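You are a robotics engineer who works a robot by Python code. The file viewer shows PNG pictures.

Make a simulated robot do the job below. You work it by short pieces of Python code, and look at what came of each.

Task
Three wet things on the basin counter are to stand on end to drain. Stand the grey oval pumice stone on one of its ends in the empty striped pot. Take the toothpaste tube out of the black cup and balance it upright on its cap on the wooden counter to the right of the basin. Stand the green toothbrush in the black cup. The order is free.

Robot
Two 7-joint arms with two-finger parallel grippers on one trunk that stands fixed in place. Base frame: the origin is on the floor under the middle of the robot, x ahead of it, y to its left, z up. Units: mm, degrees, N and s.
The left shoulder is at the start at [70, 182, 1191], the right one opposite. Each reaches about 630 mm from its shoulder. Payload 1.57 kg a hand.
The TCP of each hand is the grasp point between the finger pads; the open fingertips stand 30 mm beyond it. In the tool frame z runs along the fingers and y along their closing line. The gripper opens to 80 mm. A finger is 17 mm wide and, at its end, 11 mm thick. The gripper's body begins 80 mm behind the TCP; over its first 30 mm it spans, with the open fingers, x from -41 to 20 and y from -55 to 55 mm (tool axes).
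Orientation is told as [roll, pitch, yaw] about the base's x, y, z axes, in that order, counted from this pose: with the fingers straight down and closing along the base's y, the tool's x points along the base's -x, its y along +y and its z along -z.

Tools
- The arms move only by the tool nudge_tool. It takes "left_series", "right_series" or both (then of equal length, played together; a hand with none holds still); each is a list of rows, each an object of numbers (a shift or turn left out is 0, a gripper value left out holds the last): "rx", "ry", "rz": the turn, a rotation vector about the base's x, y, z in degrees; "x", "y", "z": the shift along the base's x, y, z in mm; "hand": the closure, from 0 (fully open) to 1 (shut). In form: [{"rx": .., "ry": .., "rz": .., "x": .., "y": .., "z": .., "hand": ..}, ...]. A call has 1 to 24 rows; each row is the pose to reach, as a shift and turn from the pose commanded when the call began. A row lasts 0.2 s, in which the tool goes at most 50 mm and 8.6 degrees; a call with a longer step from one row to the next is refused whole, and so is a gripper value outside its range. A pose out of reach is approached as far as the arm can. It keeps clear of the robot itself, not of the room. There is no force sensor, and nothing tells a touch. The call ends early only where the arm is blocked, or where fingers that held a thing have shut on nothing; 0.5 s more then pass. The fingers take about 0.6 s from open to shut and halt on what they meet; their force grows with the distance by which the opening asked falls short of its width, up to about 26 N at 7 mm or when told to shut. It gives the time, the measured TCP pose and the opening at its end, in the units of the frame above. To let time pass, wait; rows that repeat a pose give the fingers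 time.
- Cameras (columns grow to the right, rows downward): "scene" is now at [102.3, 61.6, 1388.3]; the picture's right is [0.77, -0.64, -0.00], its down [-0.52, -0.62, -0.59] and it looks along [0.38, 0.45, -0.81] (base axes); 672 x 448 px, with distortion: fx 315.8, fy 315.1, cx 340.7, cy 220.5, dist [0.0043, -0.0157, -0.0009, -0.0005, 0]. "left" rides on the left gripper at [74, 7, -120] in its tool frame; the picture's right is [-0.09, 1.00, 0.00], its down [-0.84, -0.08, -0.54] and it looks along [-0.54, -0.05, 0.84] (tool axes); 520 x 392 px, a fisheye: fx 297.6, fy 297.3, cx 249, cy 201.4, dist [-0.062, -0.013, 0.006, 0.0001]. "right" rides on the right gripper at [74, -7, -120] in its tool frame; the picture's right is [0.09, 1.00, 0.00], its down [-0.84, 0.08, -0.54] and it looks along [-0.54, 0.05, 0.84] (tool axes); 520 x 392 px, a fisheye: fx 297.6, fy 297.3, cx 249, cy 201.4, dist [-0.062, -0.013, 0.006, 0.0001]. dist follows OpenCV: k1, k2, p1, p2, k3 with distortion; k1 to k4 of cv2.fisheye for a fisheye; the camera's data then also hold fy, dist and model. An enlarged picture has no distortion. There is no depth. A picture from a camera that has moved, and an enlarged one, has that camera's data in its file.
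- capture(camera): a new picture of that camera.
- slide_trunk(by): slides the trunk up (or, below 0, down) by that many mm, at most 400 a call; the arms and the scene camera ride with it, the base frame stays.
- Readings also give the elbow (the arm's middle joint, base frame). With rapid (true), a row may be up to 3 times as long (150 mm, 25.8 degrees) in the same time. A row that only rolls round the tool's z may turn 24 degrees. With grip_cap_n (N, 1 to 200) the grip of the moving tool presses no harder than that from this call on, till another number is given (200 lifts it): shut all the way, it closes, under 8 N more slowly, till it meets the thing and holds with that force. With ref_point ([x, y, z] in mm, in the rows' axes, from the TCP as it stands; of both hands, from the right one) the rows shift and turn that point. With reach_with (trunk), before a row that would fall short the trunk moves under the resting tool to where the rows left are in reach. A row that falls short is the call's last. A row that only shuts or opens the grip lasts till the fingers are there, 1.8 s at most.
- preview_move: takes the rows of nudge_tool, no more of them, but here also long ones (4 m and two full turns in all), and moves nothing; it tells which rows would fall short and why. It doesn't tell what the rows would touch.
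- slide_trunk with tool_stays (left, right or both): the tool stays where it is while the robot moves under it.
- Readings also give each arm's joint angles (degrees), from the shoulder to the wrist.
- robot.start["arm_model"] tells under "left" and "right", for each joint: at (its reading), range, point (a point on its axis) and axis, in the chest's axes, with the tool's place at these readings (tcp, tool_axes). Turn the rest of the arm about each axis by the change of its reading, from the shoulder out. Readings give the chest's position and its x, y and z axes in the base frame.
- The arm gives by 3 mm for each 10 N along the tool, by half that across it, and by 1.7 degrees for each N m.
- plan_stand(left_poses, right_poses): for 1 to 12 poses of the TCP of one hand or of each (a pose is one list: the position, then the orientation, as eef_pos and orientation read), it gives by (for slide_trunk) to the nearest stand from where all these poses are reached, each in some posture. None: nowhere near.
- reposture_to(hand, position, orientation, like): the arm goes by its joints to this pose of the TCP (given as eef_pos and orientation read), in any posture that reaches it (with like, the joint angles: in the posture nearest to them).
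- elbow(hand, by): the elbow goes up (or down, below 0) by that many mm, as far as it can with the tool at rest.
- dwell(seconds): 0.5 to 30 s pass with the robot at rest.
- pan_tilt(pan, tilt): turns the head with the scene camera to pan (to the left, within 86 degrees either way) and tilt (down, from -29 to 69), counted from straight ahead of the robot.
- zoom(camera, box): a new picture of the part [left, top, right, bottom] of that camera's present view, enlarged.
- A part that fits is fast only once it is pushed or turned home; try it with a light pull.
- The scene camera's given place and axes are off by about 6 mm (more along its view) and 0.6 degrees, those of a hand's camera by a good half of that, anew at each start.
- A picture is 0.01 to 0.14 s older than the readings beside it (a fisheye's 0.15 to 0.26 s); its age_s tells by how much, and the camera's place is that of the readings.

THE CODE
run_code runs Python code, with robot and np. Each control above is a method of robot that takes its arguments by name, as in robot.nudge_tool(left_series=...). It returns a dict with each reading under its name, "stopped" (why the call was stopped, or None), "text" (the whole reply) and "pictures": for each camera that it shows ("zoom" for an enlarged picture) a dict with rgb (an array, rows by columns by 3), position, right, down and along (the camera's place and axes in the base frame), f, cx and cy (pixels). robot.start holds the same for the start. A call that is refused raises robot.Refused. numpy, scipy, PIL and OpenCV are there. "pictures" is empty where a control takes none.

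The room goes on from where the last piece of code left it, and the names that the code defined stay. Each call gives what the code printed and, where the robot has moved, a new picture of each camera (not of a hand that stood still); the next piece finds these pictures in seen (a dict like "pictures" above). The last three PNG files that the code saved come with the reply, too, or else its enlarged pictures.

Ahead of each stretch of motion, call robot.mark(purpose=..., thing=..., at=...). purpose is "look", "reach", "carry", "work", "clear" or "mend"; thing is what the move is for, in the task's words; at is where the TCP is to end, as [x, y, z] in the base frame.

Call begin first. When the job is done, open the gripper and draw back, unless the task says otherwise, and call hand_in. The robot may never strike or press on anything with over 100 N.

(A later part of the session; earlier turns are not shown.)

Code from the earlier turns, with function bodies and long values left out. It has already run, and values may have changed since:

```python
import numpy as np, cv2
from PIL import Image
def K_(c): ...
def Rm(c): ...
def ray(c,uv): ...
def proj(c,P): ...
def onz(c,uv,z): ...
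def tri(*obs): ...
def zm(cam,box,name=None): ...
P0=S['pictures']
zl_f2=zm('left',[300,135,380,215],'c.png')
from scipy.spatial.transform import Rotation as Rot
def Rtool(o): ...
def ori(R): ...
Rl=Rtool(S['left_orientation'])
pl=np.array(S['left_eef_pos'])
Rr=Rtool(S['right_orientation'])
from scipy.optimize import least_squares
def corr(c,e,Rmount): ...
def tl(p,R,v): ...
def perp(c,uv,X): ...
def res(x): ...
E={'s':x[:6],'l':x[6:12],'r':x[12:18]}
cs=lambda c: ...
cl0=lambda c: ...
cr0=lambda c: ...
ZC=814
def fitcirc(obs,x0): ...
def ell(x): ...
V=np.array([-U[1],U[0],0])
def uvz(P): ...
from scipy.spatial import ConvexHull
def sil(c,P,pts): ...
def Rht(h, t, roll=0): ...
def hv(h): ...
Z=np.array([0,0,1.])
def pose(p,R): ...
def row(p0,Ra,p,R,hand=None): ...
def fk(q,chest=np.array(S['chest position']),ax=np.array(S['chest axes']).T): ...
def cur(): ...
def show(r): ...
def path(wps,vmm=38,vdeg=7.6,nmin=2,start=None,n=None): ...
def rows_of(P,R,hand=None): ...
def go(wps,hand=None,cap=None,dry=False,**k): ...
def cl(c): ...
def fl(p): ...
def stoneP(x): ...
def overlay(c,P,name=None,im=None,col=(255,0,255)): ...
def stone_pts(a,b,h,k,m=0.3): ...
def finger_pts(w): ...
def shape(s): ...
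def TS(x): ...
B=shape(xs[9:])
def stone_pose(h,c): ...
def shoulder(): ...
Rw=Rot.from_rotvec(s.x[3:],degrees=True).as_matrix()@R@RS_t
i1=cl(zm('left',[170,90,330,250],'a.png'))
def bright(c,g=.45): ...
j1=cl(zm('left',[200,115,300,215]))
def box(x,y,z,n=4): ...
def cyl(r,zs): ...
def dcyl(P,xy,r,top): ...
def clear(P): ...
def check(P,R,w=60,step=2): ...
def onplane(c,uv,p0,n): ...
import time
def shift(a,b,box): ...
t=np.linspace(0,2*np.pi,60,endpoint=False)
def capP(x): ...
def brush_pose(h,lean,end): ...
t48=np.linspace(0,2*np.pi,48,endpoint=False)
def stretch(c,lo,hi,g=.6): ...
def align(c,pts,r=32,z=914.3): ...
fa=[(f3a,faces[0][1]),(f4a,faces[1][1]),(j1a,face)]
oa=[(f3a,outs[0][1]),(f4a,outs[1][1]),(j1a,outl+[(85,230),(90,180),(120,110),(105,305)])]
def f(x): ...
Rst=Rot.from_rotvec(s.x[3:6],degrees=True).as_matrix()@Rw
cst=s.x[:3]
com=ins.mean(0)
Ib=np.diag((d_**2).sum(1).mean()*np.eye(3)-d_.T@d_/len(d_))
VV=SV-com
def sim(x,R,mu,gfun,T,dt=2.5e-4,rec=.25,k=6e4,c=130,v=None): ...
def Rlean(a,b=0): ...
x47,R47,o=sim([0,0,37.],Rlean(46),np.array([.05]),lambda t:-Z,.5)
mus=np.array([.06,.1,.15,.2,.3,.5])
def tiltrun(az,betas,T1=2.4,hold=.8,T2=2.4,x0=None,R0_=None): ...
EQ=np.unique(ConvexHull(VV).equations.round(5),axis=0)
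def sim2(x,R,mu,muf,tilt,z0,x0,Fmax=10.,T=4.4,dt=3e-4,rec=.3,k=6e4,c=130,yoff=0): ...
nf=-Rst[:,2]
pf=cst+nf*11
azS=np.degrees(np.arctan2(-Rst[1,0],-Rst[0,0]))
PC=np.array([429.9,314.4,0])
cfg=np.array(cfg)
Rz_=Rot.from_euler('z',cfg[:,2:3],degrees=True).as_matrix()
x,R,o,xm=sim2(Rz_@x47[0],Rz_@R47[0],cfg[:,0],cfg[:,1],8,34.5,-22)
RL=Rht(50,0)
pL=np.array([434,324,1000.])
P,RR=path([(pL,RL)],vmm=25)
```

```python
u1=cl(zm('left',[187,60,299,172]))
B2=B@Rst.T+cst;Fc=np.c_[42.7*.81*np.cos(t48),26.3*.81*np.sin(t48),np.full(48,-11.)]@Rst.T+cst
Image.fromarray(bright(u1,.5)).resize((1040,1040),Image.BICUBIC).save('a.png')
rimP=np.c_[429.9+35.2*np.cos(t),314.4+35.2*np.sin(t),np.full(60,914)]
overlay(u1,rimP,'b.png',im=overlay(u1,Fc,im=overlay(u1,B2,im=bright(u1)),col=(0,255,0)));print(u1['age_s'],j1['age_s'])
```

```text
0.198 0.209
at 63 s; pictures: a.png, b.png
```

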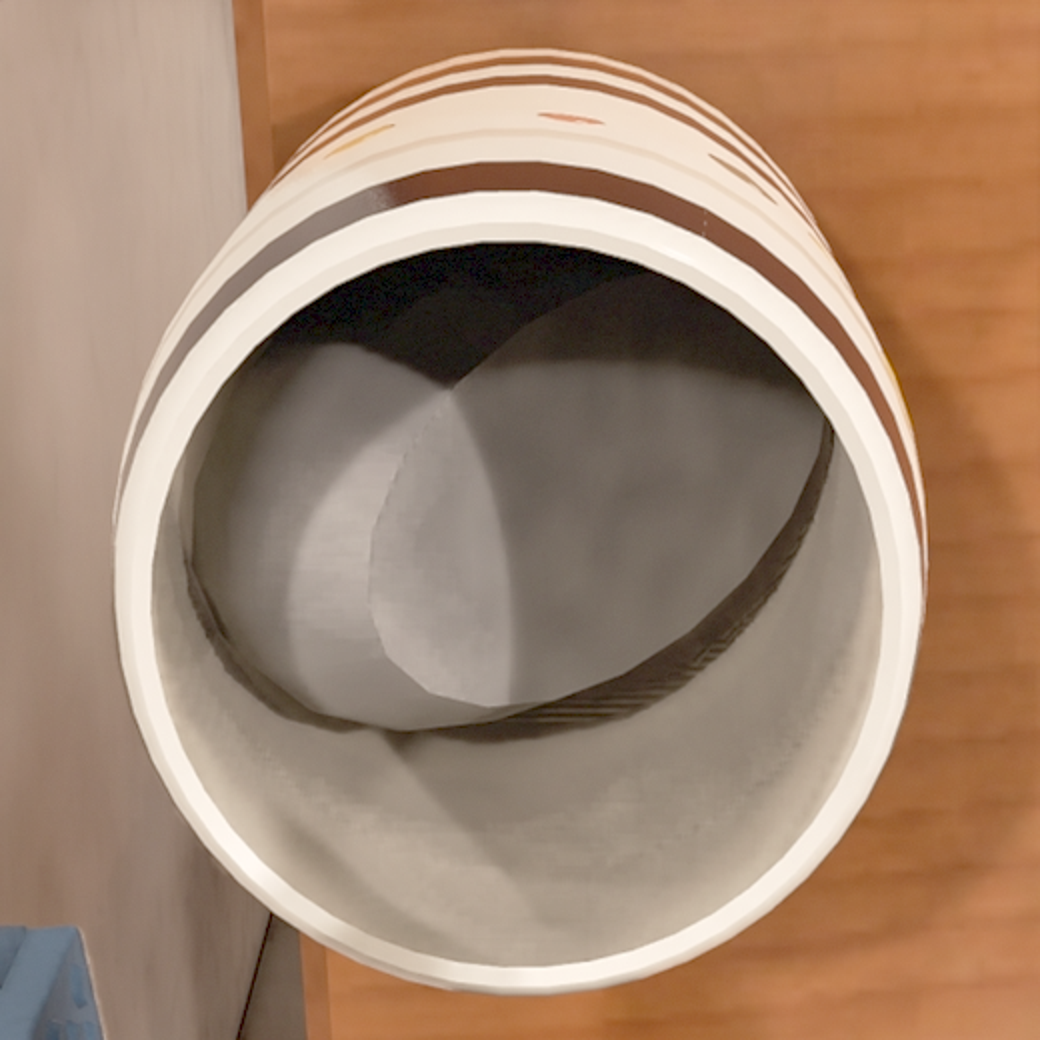

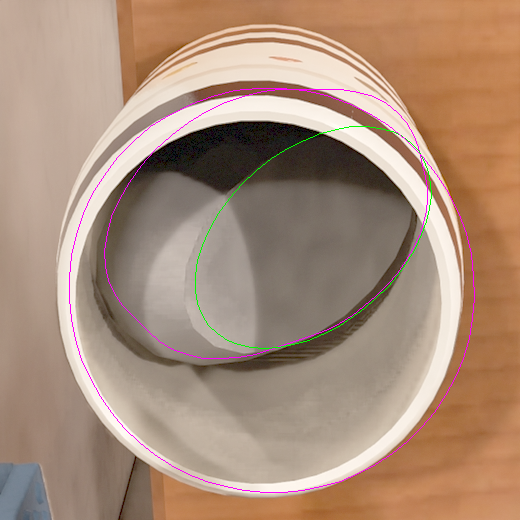

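```python
u1a=align(u1,np.array([(114,560),(170,370),(330,238),(520,191),(720,245),(870,395),(926,590),(885,765),(740,935),(540,994),(330,935),(170,770)])/2,35.2,914)
fa.append((u1a,np.array([(640,277),(525,325),(450,390),(400,462),(372,540),(370,600),(385,655),(430,692),(490,707),(555,701),(620,675),(695,628),(755,568),(800,500),(826,430)])/2))
oa.append((u1a,np.array([(222,400),(196,480),(192,560),(225,640),(300,705),(400,731),(480,722)])/2))
sel=[0,1,3];s=least_squares(f,[428,315.5,857,23,35,4,.8,.8]);Rst=Rot.from_rotvec(s.x[3:6],degrees=True).as_matrix()@Rw;cst=s.x[:3];B2=B@Rst.T+cst
nf=-Rst[:,2];pf=cst+nf*11;azS=np.degrees(np.arctan2(-Rst[1,0],-Rst[0,0]))
print(s.x,s.fun.std(),'tilt',np.degrees(np.arccos(-Rst[2,0])),'az',azS,'normal az',np.degrees(np.arctan2(nf[1],nf[0]))-180,B2[:,2].min(),[np.hypot(*(B2[m]-PC).T[:2]).max() for m in(B2[:,2]<850,B2[:,2]>850)])
xm0=cst+Rst@com-PC;xm0[2]-=B2[:,2].min()
xs0,Rs0,o=sim(xm0,Rst,np.array([.15]),lambda t:-Z,.5,c=400,dt=1e-4);print(o,xm0,xs0,Rs0[0][:,0],Rs0[0][:,2])
cfg=np.array([(m,mf,az) for az in(-28,-34,-40,-46,-52) for m in(.1,.13,.16,.2,.27) for mf in(.8,)])
Rz_=Rot.from_euler('z',-cfg[:,2:3],degrees=True).as_matrix()
x,R,o,xm=sim2(Rz_@xs0[0],Rz_@Rs0[0],cfg[:,0],cfg[:,1],9,32.5,-24)
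print(np.c_[cfg*[100,100,1],o,xm,x[:,:2]].round(0).astype(int))
# static stability of leaning poses
def lean_pose(a,b):
    R=Rlean(a,b);P=VV@R.T;z=-P[:,2].min();xs=np.sign(a)*np.arange(0,30,.05)
    ok=[(np.hypot(P[:,0]+x,P[:,1])-(34.4-np.clip(P[:,2]+z-70,0,30)*.1)).max()<0 for x in xs];return np.array([xs[np.sum(ok)-1],0,z]),R
cfg=np.array([(a,b,m) for a in(-16,-12,-8,8,12,15,18) for b in(2,8) for m in(.07,.1,.13,.16,.2)])
LP=[lean_pose(a,b) for a,b,m in cfg]
x,R,o=sim(np.array([l[0] for l in LP]),np.array([l[1] for l in LP]),cfg[:,2],lambda t:-Z,2,rec=.5)
print(np.c_[cfg[::5,:2],o[:,-1].reshape(-1,5)].round(0).astype(int))
```

```text
align [ 1.83 -0.86] [ 0.2   0.53 -0.46 -0.38 -0.32 -0.29 -0.08 -0.33  0.23  0.11 -0.71 -0.76]
[429.29 315.1  856.18  22.2   32.76   3.98   0.83   0.8 ] 0.32294388351904757 tilt 44.39605619607435 az -37.407842831196305 normal az -50.134045165917 819.9768940222307 [np.float64(32.12778724135425), np.float64(34.91513205063846)]
[[44.4  46.71 46.71]] [ 0.79 -0.97 34.08] [[-0.09 -0.4  32.74]] [-0.58  0.44 -0.69] [ 0.44 -0.54 -0.72]
[[ 10  80 -28  47  40  28  19  15  15  15  16  21  23  39  42  42  42  42   0   3   0]
 [ 13  80 -28  47  41  29  20  16  16  16  16  20  23  30  40  40  40  40   0   5  -1]
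 [ 16  80 -28  47  41  30  20  15  15  15  16  20  20  20  20  20  20  20   0  13   1]
 [ 20  80 -28  47  43  31  21  14  14  14  15  19  19  19  19  19  19  19   0  14   1]
 [ 27  80 -28  47  45  37  27  17  13  13  14  14  14  14  14  14  14  14   0  15   1]
 [ 10  80 -34  47  40  28  18  13  13  13  14  20  23  39  42  42  42  42   0   3  -1]
 [ 13  80 -34  47  40  29  18  12  12  12  14  20  22  25  40  40  40  40   0   5  -2]
 [ 16  80 -34  47  41  29  19  12  12  12  13  19  21  24  29  46  46  46   0   0   0]
 [ 20  80 -34  47  42  30  20  11  11  11  13  18  20  21  22  23  27  34   0   0  -3]
 [ 27  80 -34  47  45  37  27  16  11  11  11  11  11  11  11  11  11  11   0  15   1]
 [ 10  80 -40  47  39  28  17   9   9   9  11  16  18  21  30  46  46  46   0   0   0]
 [ 13  80 -40  47  39  28  17   9   9   9  11  16  16  16  16  16  16  16   0  14   0]
 [ 16  80 -40  47  40  29  18   9   9   9  11  16  16  16  16  16  16  16   0  14   0]
 [ 20  80 -40  47  41  30  19   9   9   9   9   9   9   9   9   9   9   9   0  15   0]
 [ 27  80 -40  47  46  46  46  46  46  46  46  46  46  46  46  46  46  46 -18   0   0]
 [ 10  80 -46  47  39  28  17  11  11  11  13  20  22  33  41  42  42  42   0   3   1]
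 [ 13  80 -46  47  40  28  18  11  11  11  13  19  21  23  30  42  42  42   0   2   1]
 [ 16  80 -46  47  41  29  18  11  11  11  13  19  20  22  28  44  46  46   0   0   0]
 [ 20  80 -46  47  43  31  20  11  11  11  13  18  18  18  18  18  18  18   0  14  -1]
 [ 27  80 -46  47  46  46  46  46  46  46  46  46  46  46  46  46  46  46 -18   0   0]
 [ 10  80 -52  47  40  29  20  16  16  16  17  21  24  39  42  42  42  42   0   3   0]
 [ 13  80 -52  47  40  29  20  16  16  16  16  20  23  30  40  40  40  40   0   5   1]
 [ 16  80 -52  47  41  30  20  16  16  16  16  20  20  20  20  20  20  20   0  13  -2]
 [ 20  80 -52  47  42  30  21  15  15  15  16  19  19  19  19  19  19  19   0  14  -1]
 [ 27  80 -52  47  46  41  31  21  15  15  15  15  15  15  15  15  15  15   0  15  -1]]
[[-16   2 -47 -47 -47 -16 -16]
 [-16   8 -47 -46 -47 -46 -19]
 [-12   2 -47 -13 -13 -13 -13]
 [-12   8 -47 -46 -47 -46  31]
 [ -8   2 -47 -46 -46  42  -9]
 [ -8   8 -47  42  46  47  28]
 [  8   2  46  46  47  47   8]
 [  8   8  47  47  47  47  42]
 [ 12   2  46  47  47  47  16]
 [ 12   8  47  47  46  42  20]
 [ 15   2  47  47  16  16  16]
 [ 15   8  47  47  46  47  27]
 [ 18   2  46  46  18  18  18]
 [ 18   8  47  47  46  21  20]]
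at 63 s; pictures: none, as the robot has not moved
```

```python
azP=-40;ex=hv(azP);wO=66
def pinch_pose(x,z,roll,w=wO,pitch=1.5):
    R=Rht(azP+90,pitch,roll);tip=PC+x*ex+z*Z
    return tip-R@[0,w/2,30],R
for xx in(-22,-20):
    print([round(pf[2]-(nf[:2]@(PC+xx*ex+y*hv(azP+90)-pf)[:2])/nf[2],1) for y in(-8.5,8.5)])
wps=[pinch_pose(-9,925,4),(*pinch_pose(-14.5,884,7),1.3),(*pinch_pose(-18.5,866,8.5),1.8)]
P,RR=path(wps,vmm=16)
FI=np.array([(x,wO/2+y,z) for z in np.arange(-40,31,2) for x,y in ([(-8.5,0),(8.5,0)]+([(-8.5,9),(8.5,9),(-5,12),(5,12)] if z>0 else [(-8.5,15),(8.5,15),(-5,18),(5,18)]))])
FO=np.array([(0,-wO/2,z) for z in np.arange(-40,31,2)])
for p_,r_ in zip(P,RR):
    A=FI@r_.T+p_;O=FO@r_.T+p_;m=(A[:,2]<916)&(A[:,2]>900);mo=O[:,2]<916
    print(p_,np.hypot(*(A[m]-PC).T[:2]).max().round(1) if m.any() else None,np.hypot(*(O[mo]-PC).T[:2]).min().round(1) if mo.any() else None)
check(P,RR,wO,4)
robot.mark(purpose='mend',thing='grey oval pumice stone',at=fl(pinch_pose(-22,856.5,9)[0]))
go(wps,vmm=16,hand=1-67.5/80)
u2=cl(zm('left',[170,90,370,290]));Image.fromarray(bright(u2,.6)).save('a.png')
u3=cs(zm('scene',[345,135,450,222],'b.png'));u4=corr(zm('right',[430,160,520,260],'c.png'),E['r'],Rr)
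```

```text
[np.float64(852.0), np.float64(848.8)]
[np.float64(854.0), np.float64(850.9)]
[436.99 319.36 994.31] None None
[442.31 309.89 982.45] None None
[446.8  301.73 969.55] None None
[449.14 297.42 956.93] None None
[449.15 297.22 944.46] None 56.3
[448.36 297.88 931.92] 23.4 54.8
[447.25 298.82 919.98] 24.6 52.9
[446.14 299.75 909.38] 29.3 50.9
[445.06 300.65 900.24] 30.7 49.1
[444.11 301.45 893.75] 31.8 47.6
[443.62 301.86 890.78] 32.1 46.8
pot cup tube wall glass counter tap | fingers | reach
0 [437. 319. 994.] [134. 165. 181.  75. 128. 235. 288.] [ 49. 125. 174. 150.] 399
4 [449. 297. 944.] [ 83. 129. 175.  44.  98. 180. 319.] [  2. 125. 188.  97.] 402
8 [445. 301. 900.] [ 38.  97. 160.  45.  99. 132. 318.] [-24. 126. 186.  50.] 405
10 [444. 302. 891.] [ 28.  91. 158.  46.  98. 122. 318.] [-24. 126. 185.  40.] 406
11 rows; every row is in reach
stopped: None t 66.4 pos [442.9, 301.0, 891.5] ori [8.6, -1.5, 49.5] w 67.9 
 q [78.2, 35.5, -71.1, 48.2, 69.1, -98.9, 59.9] elbow [258.0, 295.3, 1098.6] chest [4.8, 2.5, 1130.0]
at 67 s; pictures: scene, left, a.png, b.png, c.png
```

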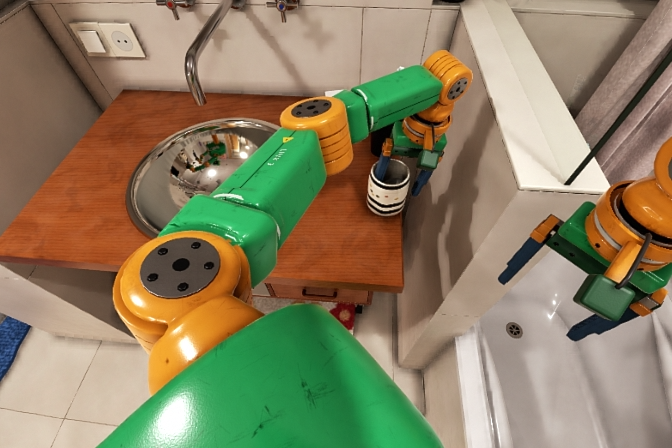

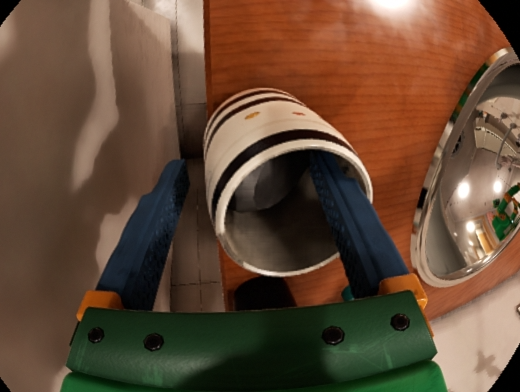

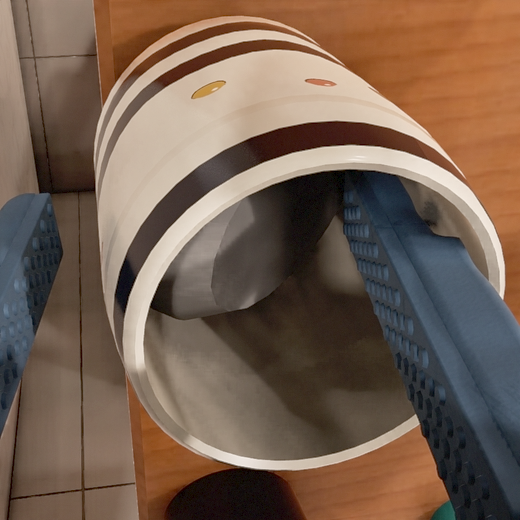

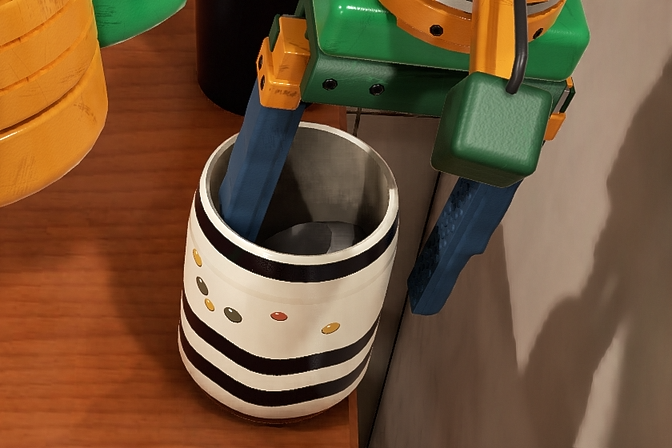

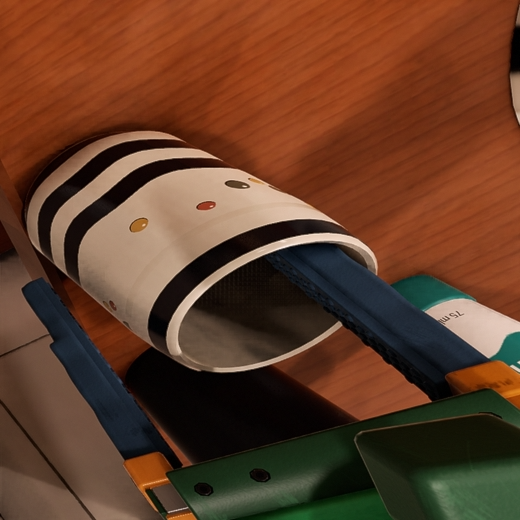

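```python
Pq=onz(u2,[(122,350),(160,250),(250,168),(345,145),(450,175),(504,265),(420,427),(350,460),(280,470),(180,440)],914)
cc=least_squares(lambda x:np.hypot(Pq[:,0]-x[0],Pq[:,1]-x[1])-x[2],[430,314,35]).x;print('rim',cc)
p,R=cur();tipI=tl(p,R,(0,67.9/2,30));print('inner tip',(tipI-PC)@ex,(tipI-PC)@hv(azP+90),tipI[2])
pF,RF=pinch_pose(-21.8,853.5,8.8,w=67.9)
P,RR=path([(pF,RF)],vmm=6);rows=rows_of(P,RR)
for w_ in (64.5,61,57.5,54):
    rows.append(dict(rows[-1],hand=1-w_/80))
show(robot.nudge_tool(left_series=rows,grip_cap_n=9))
u2=cl(zm('left',[170,90,370,290]));Image.fromarray(bright(u2,.6)).save('a.png')
u3=cs(zm('scene',[345,135,450,222],'b.png'))
```

```text
rim [429.71 312.77  34.81]
inner tip -19.475342444505788 -0.9331129989144912 866.9224584751825
stopped: None t 69.8 pos [442.8, 303.0, 877.7] ori [9.3, -1.7, 49.8] w 57.5 
 q [76.5, 34.4, -71.3, 45.7, 68.2, -96.8, 59.1] elbow [260.2, 287.7, 1092.1] chest [4.7, 2.0, 1130.0]
at 70 s; pictures: scene, left, a.png, b.png
```

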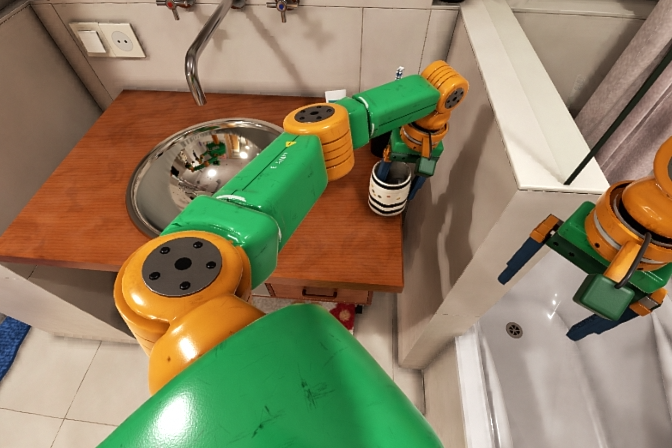

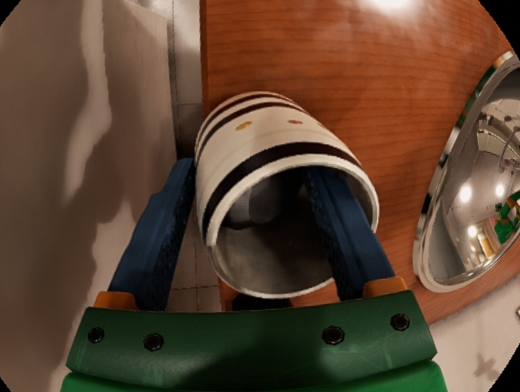

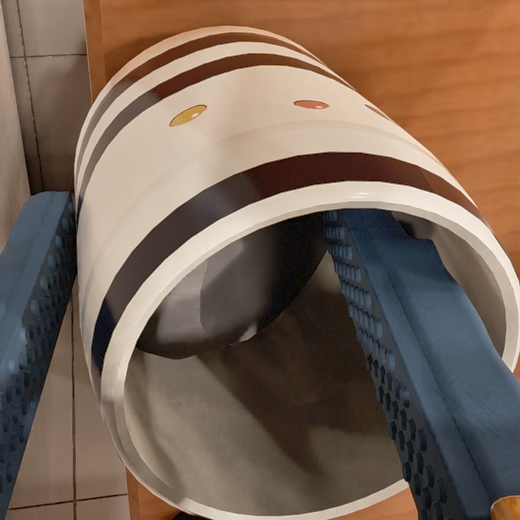

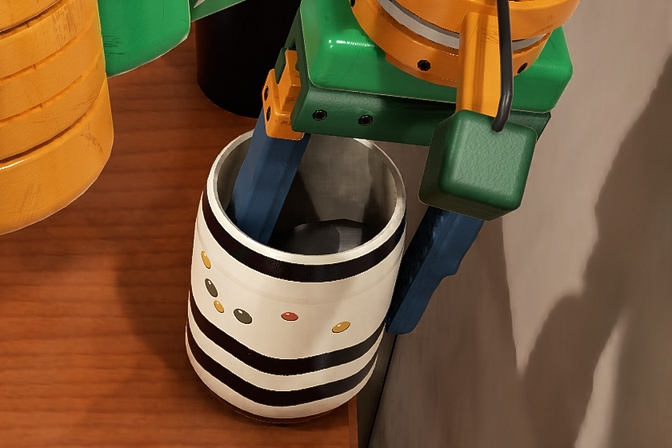

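```python
EQ32=EQ.astype(np.float32)
def fpts(tilt):
    up=np.array([np.sin(np.radians(tilt)),0,np.cos(np.radians(tilt))]);bk=np.array([-up[2],0,up[0]])
    return np.array([[0,y,0]+up*h for y in(-8,0,8) for h in(0,5,10,16,24,34)]+[[0,y,0]+bk*b+up*h for y in(-7,0,7) for b,h in((6,0),(10,3))])
def lowest(x,R,FP,fx,fy):
    out=[]
    for i in range(len(x)):
        zs=np.arange(90,5,-.5);Q=FP[None]+np.c_[0*zs+fx[i],0*zs+fy[i],zs][:,None]-x[i];d=((Q@R[i])@EQ[:,:3].T+EQ[:,3]).max(2).min(1);out.append(zs[np.argmax(d<.7)] if (d<.7).any() else 6)
    return np.array(out)
def sim3(x,R,mu,muf,FP,fp,ctrl,T,dt=5e-4,rec=.3,k=6e4,c=110,gfun=None):
    n=len(mu);x=x.copy();R=R.copy();fp=fp.copy();v=np.zeros((n,3));w=np.zeros((n,3));out=[];fo=[];Ff=np.zeros((n,3));bs=np.zeros((3,n,len(VV),3));g=-Z
    for it in range(int(T/dt)+1):
        vf=ctrl(it*dt,fp,Ff/9810);fp+=vf*dt
        if gfun and it%20==0:g=gfun(it*dt)
        r=VV@R.transpose(0,2,1);P=r+x[:,None];rad=np.hypot(P[...,0],P[...,1]);F=np.zeros((n,3));M=np.zeros((n,3));Fn=np.zeros((n,3))
        for j in(0,1,2):
            if j==2:
                Q=FP[None]+(fp-x)[:,None];Qb=Q@R
                if it%12==0: ca,cb=np.nonzero((Qb.astype(np.float32)@EQ32[:,:3].T+EQ32[:,3]).max(2)<2)
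                dd=Qb[ca,cb]@EQ[:,:3].T+EQ[:,3];pen=np.full(Q.shape[:2],-1.);idx=np.zeros(Q.shape[:2],int)
                if len(ca):pen[ca,cb]=-dd.max(1);idx[ca,cb]=dd.argmax(1)
            else: pen=-P[...,2] if j==0 else rad-(34.4-np.clip(P[...,2]-62,0,40)*.08)
            a,b=np.nonzero(pen>0);old=bs[j,a,b];bs[j]=0
            if len(a)==0:continue
            nn=np.zeros((len(a),3));m_=mu[a]
            if j==0:nn[:,2]=1
            elif j==1:nn[:,:2]=-P[a,b,:2]/rad[a,b,None];nn[:,2]=-.08*(P[a,b,2]>62)
            else: nn=-np.einsum('nij,nj->ni',R[a],EQ[idx[a,b],:3]);m_=muf[a]
            rr=Q[a,b] if j==2 else r[a,b];u=v[a]+np.cross(w[a],rr)
            if j==2:u=u-vf[a]
            un=(u*nn).sum(1);ut=u-un[:,None]*nn
            fn=np.maximum(k*pen[a,b]-c*un,0);sd=old+ut*dt;ft=-k*sd-c*ut;fm=np.linalg.norm(ft,axis=1)+1e-9;ft*=np.minimum(1,m_*fn/fm)[:,None]
            sm=np.linalg.norm(sd,axis=1)+1e-12;bs[j,a,b]=sd*np.minimum(1,m_*fn/k/sm)[:,None]
            ff=ft+fn[:,None]*nn;np.add.at(F,a,ff);np.add.at(M,a,np.cross(rr,ff))
            if j==2:np.add.at(Fn,a,ff)
        Ff+=.03*(Fn-Ff)
        v+=dt*(F+9810*g);wb=np.einsum('nji,nj->ni',R,w);Mb=np.einsum('nji,nj->ni',R,M);wb+=dt*((Mb-np.cross(wb,Ib*wb))/Ib-2.0*wb);w=np.einsum('nij,nj->ni',R,wb)
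        x+=dt*v;R=Rot.from_rotvec(w*dt).as_matrix()@R
        if it%int(round(rec/dt))==0: out.append(np.degrees(np.arccos(np.clip(-R[:,2,0],-1,1))));fo.append(fp.copy())
    return x,R,np.array(out).T,np.array(fo)
worlds=[(.18,.25),(.3,.3),(.3,.9),(.45,.9),(.6,.9),(.8,.9)]
def trial(strats,T=3.6):
    cfg=np.array([(*s_,*w_) for s_ in strats for w_ in worlds],float);n=len(cfg)
    Rz_=Rot.from_euler('z',-(cfg[:,0:1]-38),degrees=True).as_matrix();x=Rz_@xs0[0];R=Rz_@Rs0[0];FP=fpts(9)
    fx=np.full(n,-21.);z0=lowest(x,R,FP,fx,cfg[:,1]);zt=np.minimum(z0,cfg[:,2])
    def ctrl(t,fp,F):
        v=np.zeros((n,3))
        if t<1.2:v[:,2]=-40*np.clip(1+F[:,2]/15,-1,1)*(fp[:,2]>zt)
        elif t<2.4:v[:,0]=35*np.clip(1-F[:,0]/15,-1,1)
        elif t<3.1:v[:,0]=-14
        return v
    x,R,o,fo=sim3(x,R,cfg[:,3],cfg[:,4],FP,np.c_[fx,cfg[:,1],z0],ctrl,T)
    for i,s_ in enumerate(strats):
        j=slice(i*len(worlds),(i+1)*len(worlds));print(s_,'z0',z0[j][0],'z',fo[4,j,2].round().astype(int),'pressed',o[j,4].round().astype(int),'pinched',o[j,8].round().astype(int),'end',o[j,-1].round().astype(int))
t0=time.time();trial([(a,0,zt) for a in(0,-25,25,-50,50,-85,85) for zt in(99,25)]);print(time.time()-t0)
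```

```text
(0, 0, 99) z0 34.5 z [34 34 34 34 34 34] pressed [47 47 47 47 47 47] pinched [45 46 46 46 46 46] end [46 46 46 46 46 46]
(0, 0, 25) z0 34.5 z [29 29 30 30 30 30] pressed [46 47 47 47 47 47] pinched [11 46 47 47 47 47] end [20 46 46 47 47 47]
(-25, 0, 99) z0 34.5 z [34 34 34 34 34 34] pressed [47 47 47 47 47 47] pinched [13 46 19 46 46 46] end [20 46 19 45 46 46]
(-25, 0, 25) z0 34.5 z [25 27 28 29 30 30] pressed [42 46 46 47 47 47] pinched [26 22 23 47 47 47] end [37 22 23 46 47 47]
(25, 0, 99) z0 41.5 z [42 42 42 42 42 42] pressed [47 47 47 47 47 47] pinched [47 47 46 46 46 46] end [47 47 45 46 46 46]
(25, 0, 25) z0 41.5 z [25 28 27 29 32 32] pressed [40 46 46 47 47 47] pinched [24 31 28 47 47 47] end [37 31 30 46 47 47]
(-50, 0, 99) z0 41.0 z [41 41 41 41 41 41] pressed [47 47 47 47 47 47] pinched [20 45 36 46 47 47] end [21 43 37 45 46 46]
(-50, 0, 25) z0 41.0 z [25 25 25 25 29 32] pressed [44 44 44 46 46 47] pinched [29 33 31 33 47 47] end [37 36 33 33 46 47]
(50, 0, 99) z0 46.0 z [46 46 46 46 46 46] pressed [47 47 47 47 47 47] pinched [41 46 45 47 47 47] end [46 45 45 46 47 47]
(50, 0, 25) z0 46.0 z [25 25 25 33 36 39] pressed [44 44 45 47 48 47] pinched [27 28 34 47 48 47] end [37 28 39 47 48 47]
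(-85, 0, 99) z0 51.0 z [51 51 51 51 51 51] pressed [47 47 47 47 47 47] pinched [43 46 46 46 47 47] end [45 46 45 46 46 46]
(-85, 0, 25) z0 51.0 z [25 25 37 40 41 42] pressed [42 43 47 48 48 48] pinched [30 33 47 48 48 48] end [38 35 45 47 47 48]
(85, 0, 99) z0 52.5 z [52 52 52 52 52 52] pressed [47 47 47 47 47 47] pinched [44 46 46 47 47 47] end [46 45 45 46 46 47]
(85, 0, 25) z0 52.5 z [25 25 36 41 43 46] pressed [43 44 48 48 48 47] pinched [38 41 47 48 48 48] end [45 41 46 48 48 48]
10.190516233444214
at 70 s; pictures: none, as the robot has not moved
```

```python
Hm=K_(j1)@Rm(j1).T@Rm(i1)@np.linalg.inv(K_(i1));wi=cv2.warpPerspective(i1['rgb'],Hm,(520,520))
print(i1['age_s'],j1['age_s'],shift({'rgb':wi},j1,(140,200,440,460)),shift({'rgb':wi},j1,(0,0,140,140)))
Image.fromarray(np.hstack([bright({'rgb':wi}),bright(j1)])).save('a.png')
import glob
print(sorted(glob.glob('*_scene.png')))
```

```text
0.209 0.209 ((0.01803061555395402, 0.6250940936428151), 0.6626994654337565) ((0.10602989840165833, 0.37732232397638654), 0.871676813857055)
[]
at 70 s; pictures: a.png
```

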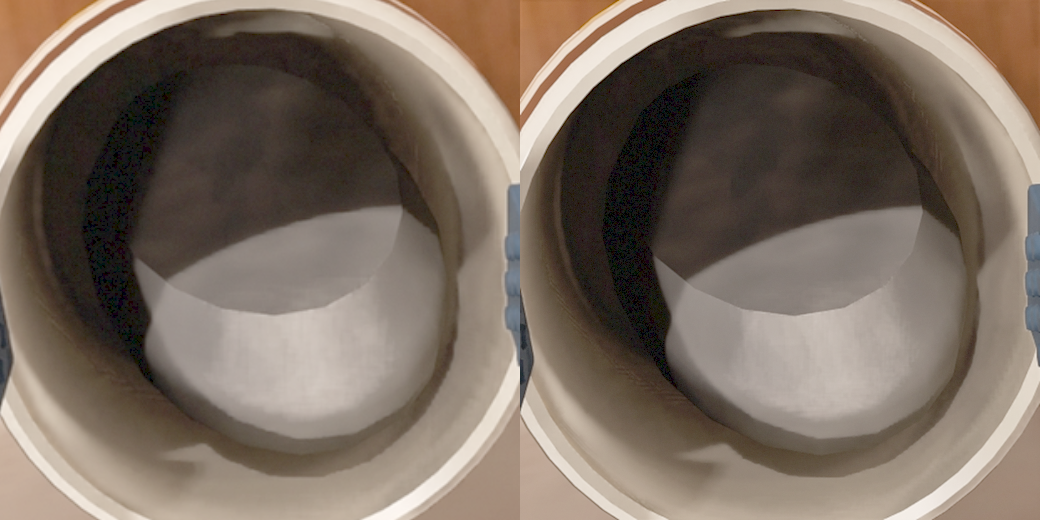

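```python
worlds=[(.15,.15),(.2,.25),(.3,.3),(.3,.9),(.38,.9),(.45,.9),(.55,1.1)]
trial([(a,y,zt) for a in(-15,-25,-35,-45) for y in(-5,0,5) for zt in(99,29)])
```

```text
(-15, -5, 99) z0 32.5 z [32 32 32 32 32 32 32] pressed [47 47 47 47 47 47 47] pinched [15 45 46 46 46 46 46] end [20 47 47 47 46 46 46]
(-15, -5, 29) z0 32.5 z [29 29 29 30 30 30 30] pressed [43 46 47 47 47 47 47] pinched [19 14 46 47 47 47 47] end [38 20 47 46 47 47 47]
(-15, 0, 99) z0 32.5 z [32 32 32 32 32 32 32] pressed [47 47 47 47 47 47 47] pinched [12 11 46 13 46 46 46] end [25 21 47 15 46 46 46]
(-15, 0, 29) z0 32.5 z [29 29 29 30 30 30 30] pressed [43 46 47 47 47 47 47] pinched [17 15 46 47 47 47 47] end [21 20 47 47 46 47 47]
(-15, 5, 99) z0 33.0 z [33 33 33 33 33 33 33] pressed [47 47 47 47 47 47 47] pinched [18 17 46 15 46 46 46] end [39 20 46 15 46 46 46]
(-15, 5, 29) z0 33.0 z [29 29 29 29 29 29 30] pressed [43 46 46 47 47 47 47] pinched [18 17 18 43 47 47 47] end [40 20 18 45 46 47 47]
(-25, -5, 99) z0 33.5 z [34 34 34 34 34 34 34] pressed [47 47 47 47 47 47 47] pinched [19 19 46 19 46 46 46] end [38 22 46 19 46 46 46]
(-25, -5, 29) z0 33.5 z [29 29 29 29 29 29 29] pressed [45 46 47 47 47 47 47] pinched [22 21 46 19 47 47 47] end [40 39 46 19 47 47 47]
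(-25, 0, 99) z0 34.5 z [34 34 34 34 34 34 34] pressed [47 47 47 47 47 47 47] pinched [12 20 46 19 45 46 46] end [25 22 46 19 45 45 46]
(-25, 0, 29) z0 34.5 z [29 29 29 29 29 29 30] pressed [45 46 46 46 47 47 47] pinched [20 20 21 20 46 47 47] end [39 23 21 20 46 46 47]
(-25, 5, 99) z0 35.5 z [36 36 36 36 36 36 36] pressed [47 47 47 47 47 47 47] pinched [18 24 46 21 46 46 46] end [20 39 45 21 45 45 45]
(-25, 5, 29) z0 35.5 z [29 29 29 29 29 29 29] pressed [45 46 46 46 46 46 47] pinched [18 27 33 28 30 46 47] end [40 37 36 28 30 46 46]
(-35, -5, 99) z0 35.0 z [35 35 35 35 35 35 35] pressed [47 47 47 47 47 47 47] pinched [19 20 46 25 30 46 46] end [38 22 45 28 32 46 46]
(-35, -5, 29) z0 35.0 z [29 29 29 29 29 29 30] pressed [45 45 46 46 46 47 47] pinched [22 27 28 26 27 47 47] end [40 37 28 27 28 46 46]
(-35, 0, 99) z0 37.0 z [37 37 37 37 37 37 37] pressed [47 47 47 47 47 47 47] pinched [11 20 46 26 44 46 46] end [25 21 45 28 43 45 46]
(-35, 0, 29) z0 37.0 z [29 29 29 29 29 29 29] pressed [45 45 46 46 46 46 47] pinched [22 27 30 26 28 29 47] end [40 37 32 28 28 29 46]
(-35, 5, 99) z0 38.5 z [38 38 38 38 38 38 38] pressed [47 47 47 47 47 47 47] pinched [19 22 45 21 44 45 46] end [39 40 44 21 43 44 45]
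(-35, 5, 29) z0 38.5 z [29 29 29 29 29 29 29] pressed [45 45 46 46 46 46 47] pinched [18 29 33 23 25 26 47] end [26 37 36 23 25 26 47]
(-45, -5, 99) z0 37.0 z [37 37 37 37 37 37 37] pressed [47 47 47 47 47 47 47] pinched [17 20 45 34 36 46 46] end [20 22 44 35 36 45 46]
(-45, -5, 29) z0 37.0 z [29 29 29 29 29 29 30] pressed [45 45 46 46 46 46 47] pinched [22 28 30 25 27 32 47] end [40 37 32 26 28 34 47]
(-45, 0, 99) z0 39.5 z [40 40 40 40 40 40 40] pressed [47 47 47 47 47 47 47] pinched [12 21 44 36 38 46 47] end [26 29 43 36 38 45 46]
(-45, 0, 29) z0 39.5 z [29 29 29 29 29 29 29] pressed [45 45 45 46 46 46 47] pinched [22 28 31 26 27 28 47] end [40 37 33 28 27 28 46]
(-45, 5, 99) z0 39.5 z [40 40 40 40 40 40 40] pressed [47 47 47 47 47 47 47] pinched [20 21 38 37 38 44 46] end [21 40 38 37 38 43 45]
(-45, 5, 29) z0 39.5 z [29 29 29 29 29 29 30] pressed [45 45 45 46 46 46 47] pinched [18 30 34 24 26 32 47] end [39 37 36 24 26 33 47]
at 70 s; pictures: none, as the robot has not moved
```

```python
Rz0=Rot.from_euler('z',40,degrees=True).as_matrix();xA=Rz0@xs0[0];RA=Rz0@Rs0[0]
worlds=np.array([(.22,.3),(.3,.3),(.3,.9),(.45,.45),(.45,.9),(.6,.9),(.8,.9),(1.,1.)])
FB=np.array([[-b,y,h] for y in(-7,0,7) for b,h in((0,0),(3,0),(6,0),(9,1.5),(11,4),(12,8),(12,14),(12,20),(12,27))],float)
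def full(side,depth,bmax):
    n=len(worlds);FP=FB*[side,1,1]
    def g(t):
        b=np.radians(bmax)*np.clip(min(t/2.4,(5.4-t)/2.4),0,1);return np.array([-np.sin(b),0,-np.cos(b)])
    x,R,o,fo=sim3(np.tile(xA,(n,1)),np.tile(RA,(n,1,1)),worlds[:,0],worlds[:,1],FP,np.tile([31.5*side,0,93.-depth],(n,1)),lambda t,fp,F:np.tile([0,0,40.*(t>5.8)],(n,1)),7,rec=.5,gfun=g)
    az=np.degrees(np.arctan2(-R[:,1,0],-R[:,0,0]));azn=np.degrees(np.arctan2(R[:,1,2],R[:,0,2]))
    Rz_=Rot.from_euler('z',-az[:,None],degrees=True).as_matrix();x2=np.einsum('nij,nj->ni',Rz_,x);R2=Rz_@R;F2=fpts(7);fx=np.full(n,-21.5);z0=np.maximum(lowest(x2,R2,F2,fx,0*fx),18)
    def ctrl(t,fp,F):
        v=np.zeros((n,3));v[:,0]=30*np.clip(1-F[:,0]/15,-1,1) if t<1.3 else -12;return v
    _,_,o2,_=sim3(x2,R2,worlds[:,0],worlds[:,1],F2,np.c_[fx,0*fx,z0],ctrl,2.7)
    print('side',side,'depth',depth,'tilt',bmax);print(np.c_[worlds*100,o,az,azn,z0,o2[:,4],o2[:,-1]].round().astype(int))
for a in[(1,14,80),(1,17,80),(1,20,80),(-1,26,80)]: full(*a)
```

```text
side 1 depth 14 tilt 80
[[ 22  30  47  47  47  47  46  10  10  10  10  10  11  46  46  46  46  29  39  34  45  46]
 [ 30  30  47  47  47  47  46  12  12  12  12  12  12  26  31  31  31  35  28  22   8   8]
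 [ 30  90  47  47  47  47  46  12  12  12  12  12  12  26  31  31  31  35  28  22   7   7]
 [ 45  45  47  47  47  47  46   7   4   8   8   8   9  31  33  33  33  29  49  28   8   7]
 [ 45  90  47  47  47  47  46   7   4   8   8   8   9  31  33  33  33  29  49  28   7   7]
 [ 60  90  47  47  47  47  47  21   7   8  11  11  12  32  35  35  35 -25 -44  28  34  33]
 [ 80  90  47  47  47  47  47  10  11  12  15  16  16  36  36  37  37 -23 -39  30  36  36]
 [100 100  47  47  47  47  47  10  12  13  20  39  40  42  42  42  42  22  40  33  42  42]]
side 1 depth 17 tilt 80
[[ 22  30  47  47  47  47  46  10  10  10  10  10  11  46  46  46  46  29  39  34  45  46]
 [ 30  30  47  47  47  47  46  12  12  12  12  12  12  26  31  31  31  35  28  22   8   8]
 [ 30  90  47  47  47  47  46  12  12  12  12  12  12  26  31  31  31  35  28  22   7   7]
 [ 45  45  47  47  47  47  46   7   4   8   8   8   9  31  33  33  33  29  49  28   8   7]
 [ 45  90  47  47  47  47  46   7   4   8   8   8   9  31  33  33  33  29  49  28   7   7]
 [ 60  90  47  47  47  47  47  21   7   8  11  11  12  32  35  35  35 -25 -44  28  34  33]
 [ 80  90  47  47  47  47  47  10  11  12  15  16  16  36  36  37  37 -23 -39  30  36  36]
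 [100 100  47  47  47  47  47  10  12  13  20  39  40  42  42  42  42  22  40  33  42  42]]
side 1 depth 20 tilt 80
[[ 22  30  47  47  47  47  46  10  10  10  10  10  11  46  46  46  46  29  39  34  45  46]
 [ 30  30  47  47  47  47  46  12  12  12  12  12  12  31  31  31  31  45  38  22   7   7]
 [ 30  90  47  47  47  47  46  12  12  12  12  12  12  31  31  31  31  44  36  22   7   7]
 [ 45  45  47  47  47  47  46   7   4   8   8   8   9  33  33  33  33  32  52  28   8   8]
 [ 45  90  47  47  47  47  46   7   4   8   8   8   9  33  33  33  33  33  53  27   7   7]
 [ 60  90  47  47  47  47  47  21   7   8  11  11  12  34  35  35  35 -26 -45  28  34  33]
 [ 80  90  47  47  47  47  47  10  11  12  15  16  16  36  37  37  37 -24 -39  30  36  36]
 [100 100  47  47  47  47  47  10  12  13  20  39  40  42  42  42  42  22  40  33  42  42]]
side -1 depth 26 tilt 80
[[ 22  30  47  47  47  47  46  17  17  17  17  17  21  39  46  46  46  34  30  33  45  46]
 [ 30  30  47  47  47  47  46  17  17  17  17  17  18  34  35  35  35  43  51  26   7   7]
 [ 30  90  47  47  47  47  46  19  19  19  19  19  25  35  37  38  38  43  43  28   7   7]
 [ 45  45  47  47  47  47  46  14  14  13  12  12  14  33  35  35  35  24  41  28   7   7]
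 [ 45  90  47  47  47  47  46  15  15  15  12  13  18  35  35  35  35  30  49  28   7   7]
 [ 60  90  47  47  47  47  47  15  15  15  12  12  16  34  35  35  35  28  47  28  34  33]
 [ 80  90  47  47  47  47  47  15  15  15  14  16  16  37  36  37  37 -23 -38  30  37  36]
 [100 100  47  47  47  47  47  15  15  15  17  43  43  44  45  45  45  12  30  34  44  44]]
at 70 s; pictures: none, as the robot has not moved
```

```python
W=np.array([(.2,.3),(.3,.9),(.45,.5),(.6,.9),(.8,.9),(1.,1.)])
def scan(strats):
    cfg=np.array([(*s_,*w_) for s_ in strats for w_ in W],float);n=len(cfg)   # phi, depth, a1, a2, beta
    Rz_=Rot.from_euler('z',-cfg[:,0:1],degrees=True).as_matrix()
    def g(t):
        b=np.radians(cfg[:,4])*np.clip(min(t/2.2,(5.6-t)/2.2),0,1);a=np.radians(cfg[:,2]+(cfg[:,3]-cfg[:,2])*np.clip((t-2.4)/1.2,0,1)-cfg[:,0])
        return np.c_[np.sin(b)*np.cos(a),np.sin(b)*np.sin(a),-np.cos(b)]
    x,R,o,fo=sim3(Rz_@xA,Rz_@RA,cfg[:,5],cfg[:,6],FB,np.c_[np.full(n,31.5),np.zeros(n),93-cfg[:,1]],lambda t,fp,F:np.zeros((n,3)),6.3,rec=.3,gfun=g)
    for i,s_ in enumerate(strats):
        j=slice(i*len(W),(i+1)*len(W));print(s_,'tipped',o[j,11].round().astype(int),'back',o[j,-1].round().astype(int),'az',np.degrees(np.arctan2(-R[j,1,0],-R[j,0,0])).round().astype(int))
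t0=time.time()
scan([(0,d,180,180,82) for d in(21,23,25,27,29)]+[(ph,d,a1,a2,82) for ph in(-30,30,-55,55,-80,80) for d in(23,28) for a1,a2 in((180+ph,180+ph),(180,180+1.3*ph))]);print(time.time()-t0)
```

```text
(0, 21, 180, 180, 82) tipped [ 8 11  4  7  6  7] back [47 31 33 33 37 43] az [ 29  37  30 -22 -21  20]
(0, 23, 180, 180, 82) tipped [ 8 11  4  7  6  7] back [47 30 32 32 34 43] az [ 35  42  29 -24 -19  20]
(0, 25, 180, 180, 82) tipped [ 6 11 41 41 42 42] back [24 29 45 44 44 46] az [40 46 11  8  7  7]
(0, 27, 180, 180, 82) tipped [46 46 46 46 46 46] back [46 46 46 46 46 46] az [7 7 6 6 6 5]
(0, 29, 180, 180, 82) tipped [47 47 47 47 47 47] back [47 47 47 47 47 47] az [3 3 3 3 3 3]
(-30, 23, 150, 150, 82) tipped [17 14  8 18 27 33] back [46 31 34 34 40 42] az [51 62 41 41 50 49]
(-30, 23, 180, 141.0, 82) tipped [ 8 11  4  7  8  7] back [46 31 32 34 36 35] az [52 72 58 52 44 43]
(-30, 28, 150, 150, 82) tipped [17 14  8 18 27 33] back [46 32 31 31 40 42] az [51 65 38 40 50 49]
(-30, 28, 180, 141.0, 82) tipped [ 8 11 10 19 18 39] back [46 31 29 35 40 40] az [52 72 41 47 38 39]
(30, 23, 210, 210, 82) tipped [16 10  9  9 19 29] back [46 28 34 33 32 40] az [-67 -87 -42 -46   6 -48]
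(30, 23, 180, 219.0, 82) tipped [ 4 39  5 30  6 10] back [46 32 29 33 37 43] az [-29 -69 -70 -53 -39 -19]
(30, 28, 210, 210, 82) tipped [16 10  9  9 19 29] back [46 25 31 33 25 40] az [-67 -67 -44 -49   5 -48]
(30, 28, 180, 219.0, 82) tipped [ 3 13 10 40 39 19] back [44 28 29 35 39 40] az [-30 -46 -39 -43 -35 -38]
(-55, 23, 125, 125, 82) tipped [10 10 38 40 44 43] back [47 28 41 42 44 44] az [83 79 67 66 64 65]
(-55, 23, 180, 108.5, 82) tipped [ 9 11  7  8  9 10] back [47 34 22 20 20 21] az [60 89 74 53 48 52]
(-55, 28, 125, 125, 82) tipped [10 10 38 40 44 43] back [47 28 41 42 44 44] az [85 79 67 66 64 65]
(-55, 28, 180, 108.5, 82) tipped [ 9 11  7  8  9 10] back [47 34 22 20 20 21] az [60 89 74 53 48 52]
(55, 23, 235, 235, 82) tipped [ 5  4  8 20 21 41] back [47 19 32 33 36 41] az [-73  -7 -68 -71 -61 -64]
(55, 23, 180, 251.5, 82) tipped [3 5 4 7 6 7] back [46 41  4 25 38 39] az [-40 -73  -2  19  46  64]
(55, 28, 235, 235, 82) tipped [ 5  4  8 20 21 41] back [46 19 32 33 36 41] az [-71 -22 -68 -71 -61 -64]
(55, 28, 180, 251.5, 82) tipped [ 3  2  8  9 25 29] back [45 28 25 27 31 33] az [-43 -77 -33  45 -58 -63]
(-80, 23, 100, 100, 82) tipped [37 36 40 43 44 47] back [45 45 43 43 44 47] az [92 94 93 90 89 83]
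(-80, 23, 180, 76.0, 82) tipped [10 20 18 12 11 12] back [47 32 18 15 10 13] az [55 97 97 72 56 77]
(-80, 28, 100, 100, 82) tipped [37 36 40 43 44 47] back [45 45 43 43 44 47] az [92 94 93 90 89 83]
(-80, 28, 180, 76.0, 82) tipped [10 20 18 12 11 12] back [47 32 18 15 10 13] az [55 97 97 72 56 77]
(80, 23, 260, 260, 82) tipped [36 39 40 40 44 47] back [46 41 41 41 44 47] az [-82 -91 -89 -88 -85 -77]
(80, 23, 180, 284.0, 82) tipped [5 4 5 3 4 6] back [46 33 23 29 39 30] az [-42 -58   0  16  38  11]
(80, 28, 260, 260, 82) tipped [36 39 40 40 44 47] back [46 41 41 41 44 47] az [-82 -91 -89 -88 -85 -77]
(80, 28, 180, 284.0, 82) tipped [ 5  6  3 10 14  6] back [47 16  5 23 25 29] az [-45 -19 -11  -5  -6  19]
30.09781289100647
at 70 s; pictures: none, as the robot has not moved
```

```python
Pq=onz(u2,[(101,395),(135,303),(210,228),(310,186),(400,187),(480,228),(518,300),(125,465),(180,508),(400,492)],914)
cc=least_squares(lambda x:np.hypot(Pq[:,0]-x[0],Pq[:,1]-x[1])-x[2],[430,314,35]).x;print('rim',cc)
PC0=PC.copy();PC=np.array([cc[0],cc[1],0])
keys=[(-21.5,855,62,8.8),(-19,864,62,7.5),(-14,876,59,5.5),(-6,887,52,3),(4,895,42,0),(14,898,32,-3),(22,897,24,-5),(25.2,895.8,20,-5.5)]
PR_=[pinch_pose(x_,z_,r_,w=w_,pitch=max(0,1.5-.3*i)) for i,(x_,z_,w_,r_) in enumerate(keys)]
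p,R=cur();rows=[row(p,R,a,b,1-k_[2]/80) for (a,b),k_ in zip(PR_,keys)]
print(np.array([[r_[k] for k in('x','y','z','rx','ry','rz')] for r_ in rows]).round(1))
robot.mark(purpose='mend',thing='grey oval pumice stone in the striped pot',at=fl(PR_[-1][0]))
pv=robot.preview_move(left_series=rows)['text'];print(pv)
# the tipping that is to follow
POTP=np.vstack([np.c_[r_*np.cos(t),r_*np.sin(t),np.full(60,z_)] for z_,r_ in((-50,32),(-40,37.5),(0,38.5),(26,37.7),(50,35.3))])
def tip_pose(b,yaw,pP_,RP_,lift=7,shift_=25,bmax=80):
    Q=(Rot.from_euler('z',yaw*b/bmax,degrees=True)*Rot.from_rotvec(-b*hv(azP+90),degrees=True)).as_matrix()
    c0=PC+864*Z;c1=PC+shift_*b/bmax*V+(ZC+lift-(POTP@Q.T)[:,2].min())*Z
    return c1+Q@(pP_-c0),Q@RP_
for yaw in(0,15,30,45):
    L=[tip_pose(b,yaw,*PR_[-1]) for b in np.linspace(0,82,13)]
    print(yaw,L[-1][0]-210*L[-1][1][:,2],robot.preview_move(left_series=rows+[row(p,R,*l) for l in L])['text'][:300]);check([L[-1][0]],[L[-1][1]],4)
```

```text
rim [431.75 311.94  34.63]
[[ -1.   -0.5   2.2  -0.5  -0.2  -0. ]
 [  0.5  -1.6  12.   -1.5  -1.   -0. ]
 [  2.6  -3.1  25.3  -3.1  -2.4   0. ]
 [  5.2  -5.1  37.9  -4.9  -4.1   0. ]
 [  8.   -7.3  47.3  -7.1  -6.2   0. ]
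 [ 10.7  -9.3  51.1  -9.2  -8.3   0. ]
 [ 13.  -11.2  50.2 -10.5  -9.8  -0. ]
 [ 13.7 -11.8  48.9 -10.8 -10.2  -0. ]]
every row is in reach
0 [208.78 501.82 913.52] every row is in reach
pot cup tube wall glass counter tap | fingers | reach
0 [370. 367. 904.] [ 96. 162. 131. 270. 324.  31.  62.] [ 11. 133. 171.  71.] 410
15 [170.55 441.38 913.52] every row is in reach
pot cup tube wall glass counter tap | fingers | reach
0 [361. 354. 904.] [ 95. 194. 171. 261. 315.  31. 140.] [ 10. 140. 185.  71.] 352
30 [149.72 372.96 913.52] every row is in reach
pot cup tube wall glass counter tap | fingers | reach
0 [357. 339. 904.] [ 92. 217. 209. 237. 288.  31. 191.] [  7. 147. 192.  71.] 299
45 [147.77 301.47 913.52] every row is in reach
pot cup tube wall glass counter tap | fingers | reach
0 [356. 324. 904.] [ 88. 231. 243. 190. 239.  31. 239.] [  4. 153. 200.  71.] 259
at 70 s; pictures: scene
```

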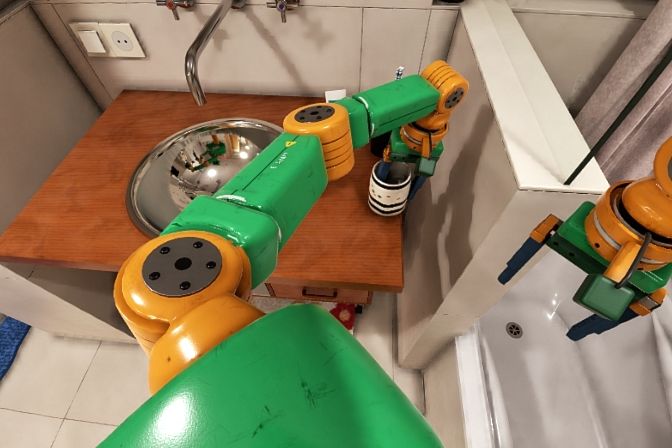

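```python
show(robot.nudge_tool(left_series=rows));print(PR_[-1][0])
u2=cl(zm('left',[200,30,420,250]));Image.fromarray(bright(u2,.6)).save('a.png')
u3=cs(zm('scene',[345,135,450,222],'b.png'));u4=corr(zm('right',[430,160,520,260],'c.png'),E['r'],Rr)
```

```text
stopped: None t 71.8 pos [456.3, 292.0, 924.9] ori [-5.6, 0.0, 50.3] w 40.4 
 q [78.6, 45.4, -65.2, 60.4, 77.2, -95.0, 62.4] elbow [234.9, 321.6, 1106.0] chest [4.4, 2.7, 1130.2]
[456.47 291.19 926.62]
at 73 s; pictures: scene, left, a.png, b.png, c.png
```

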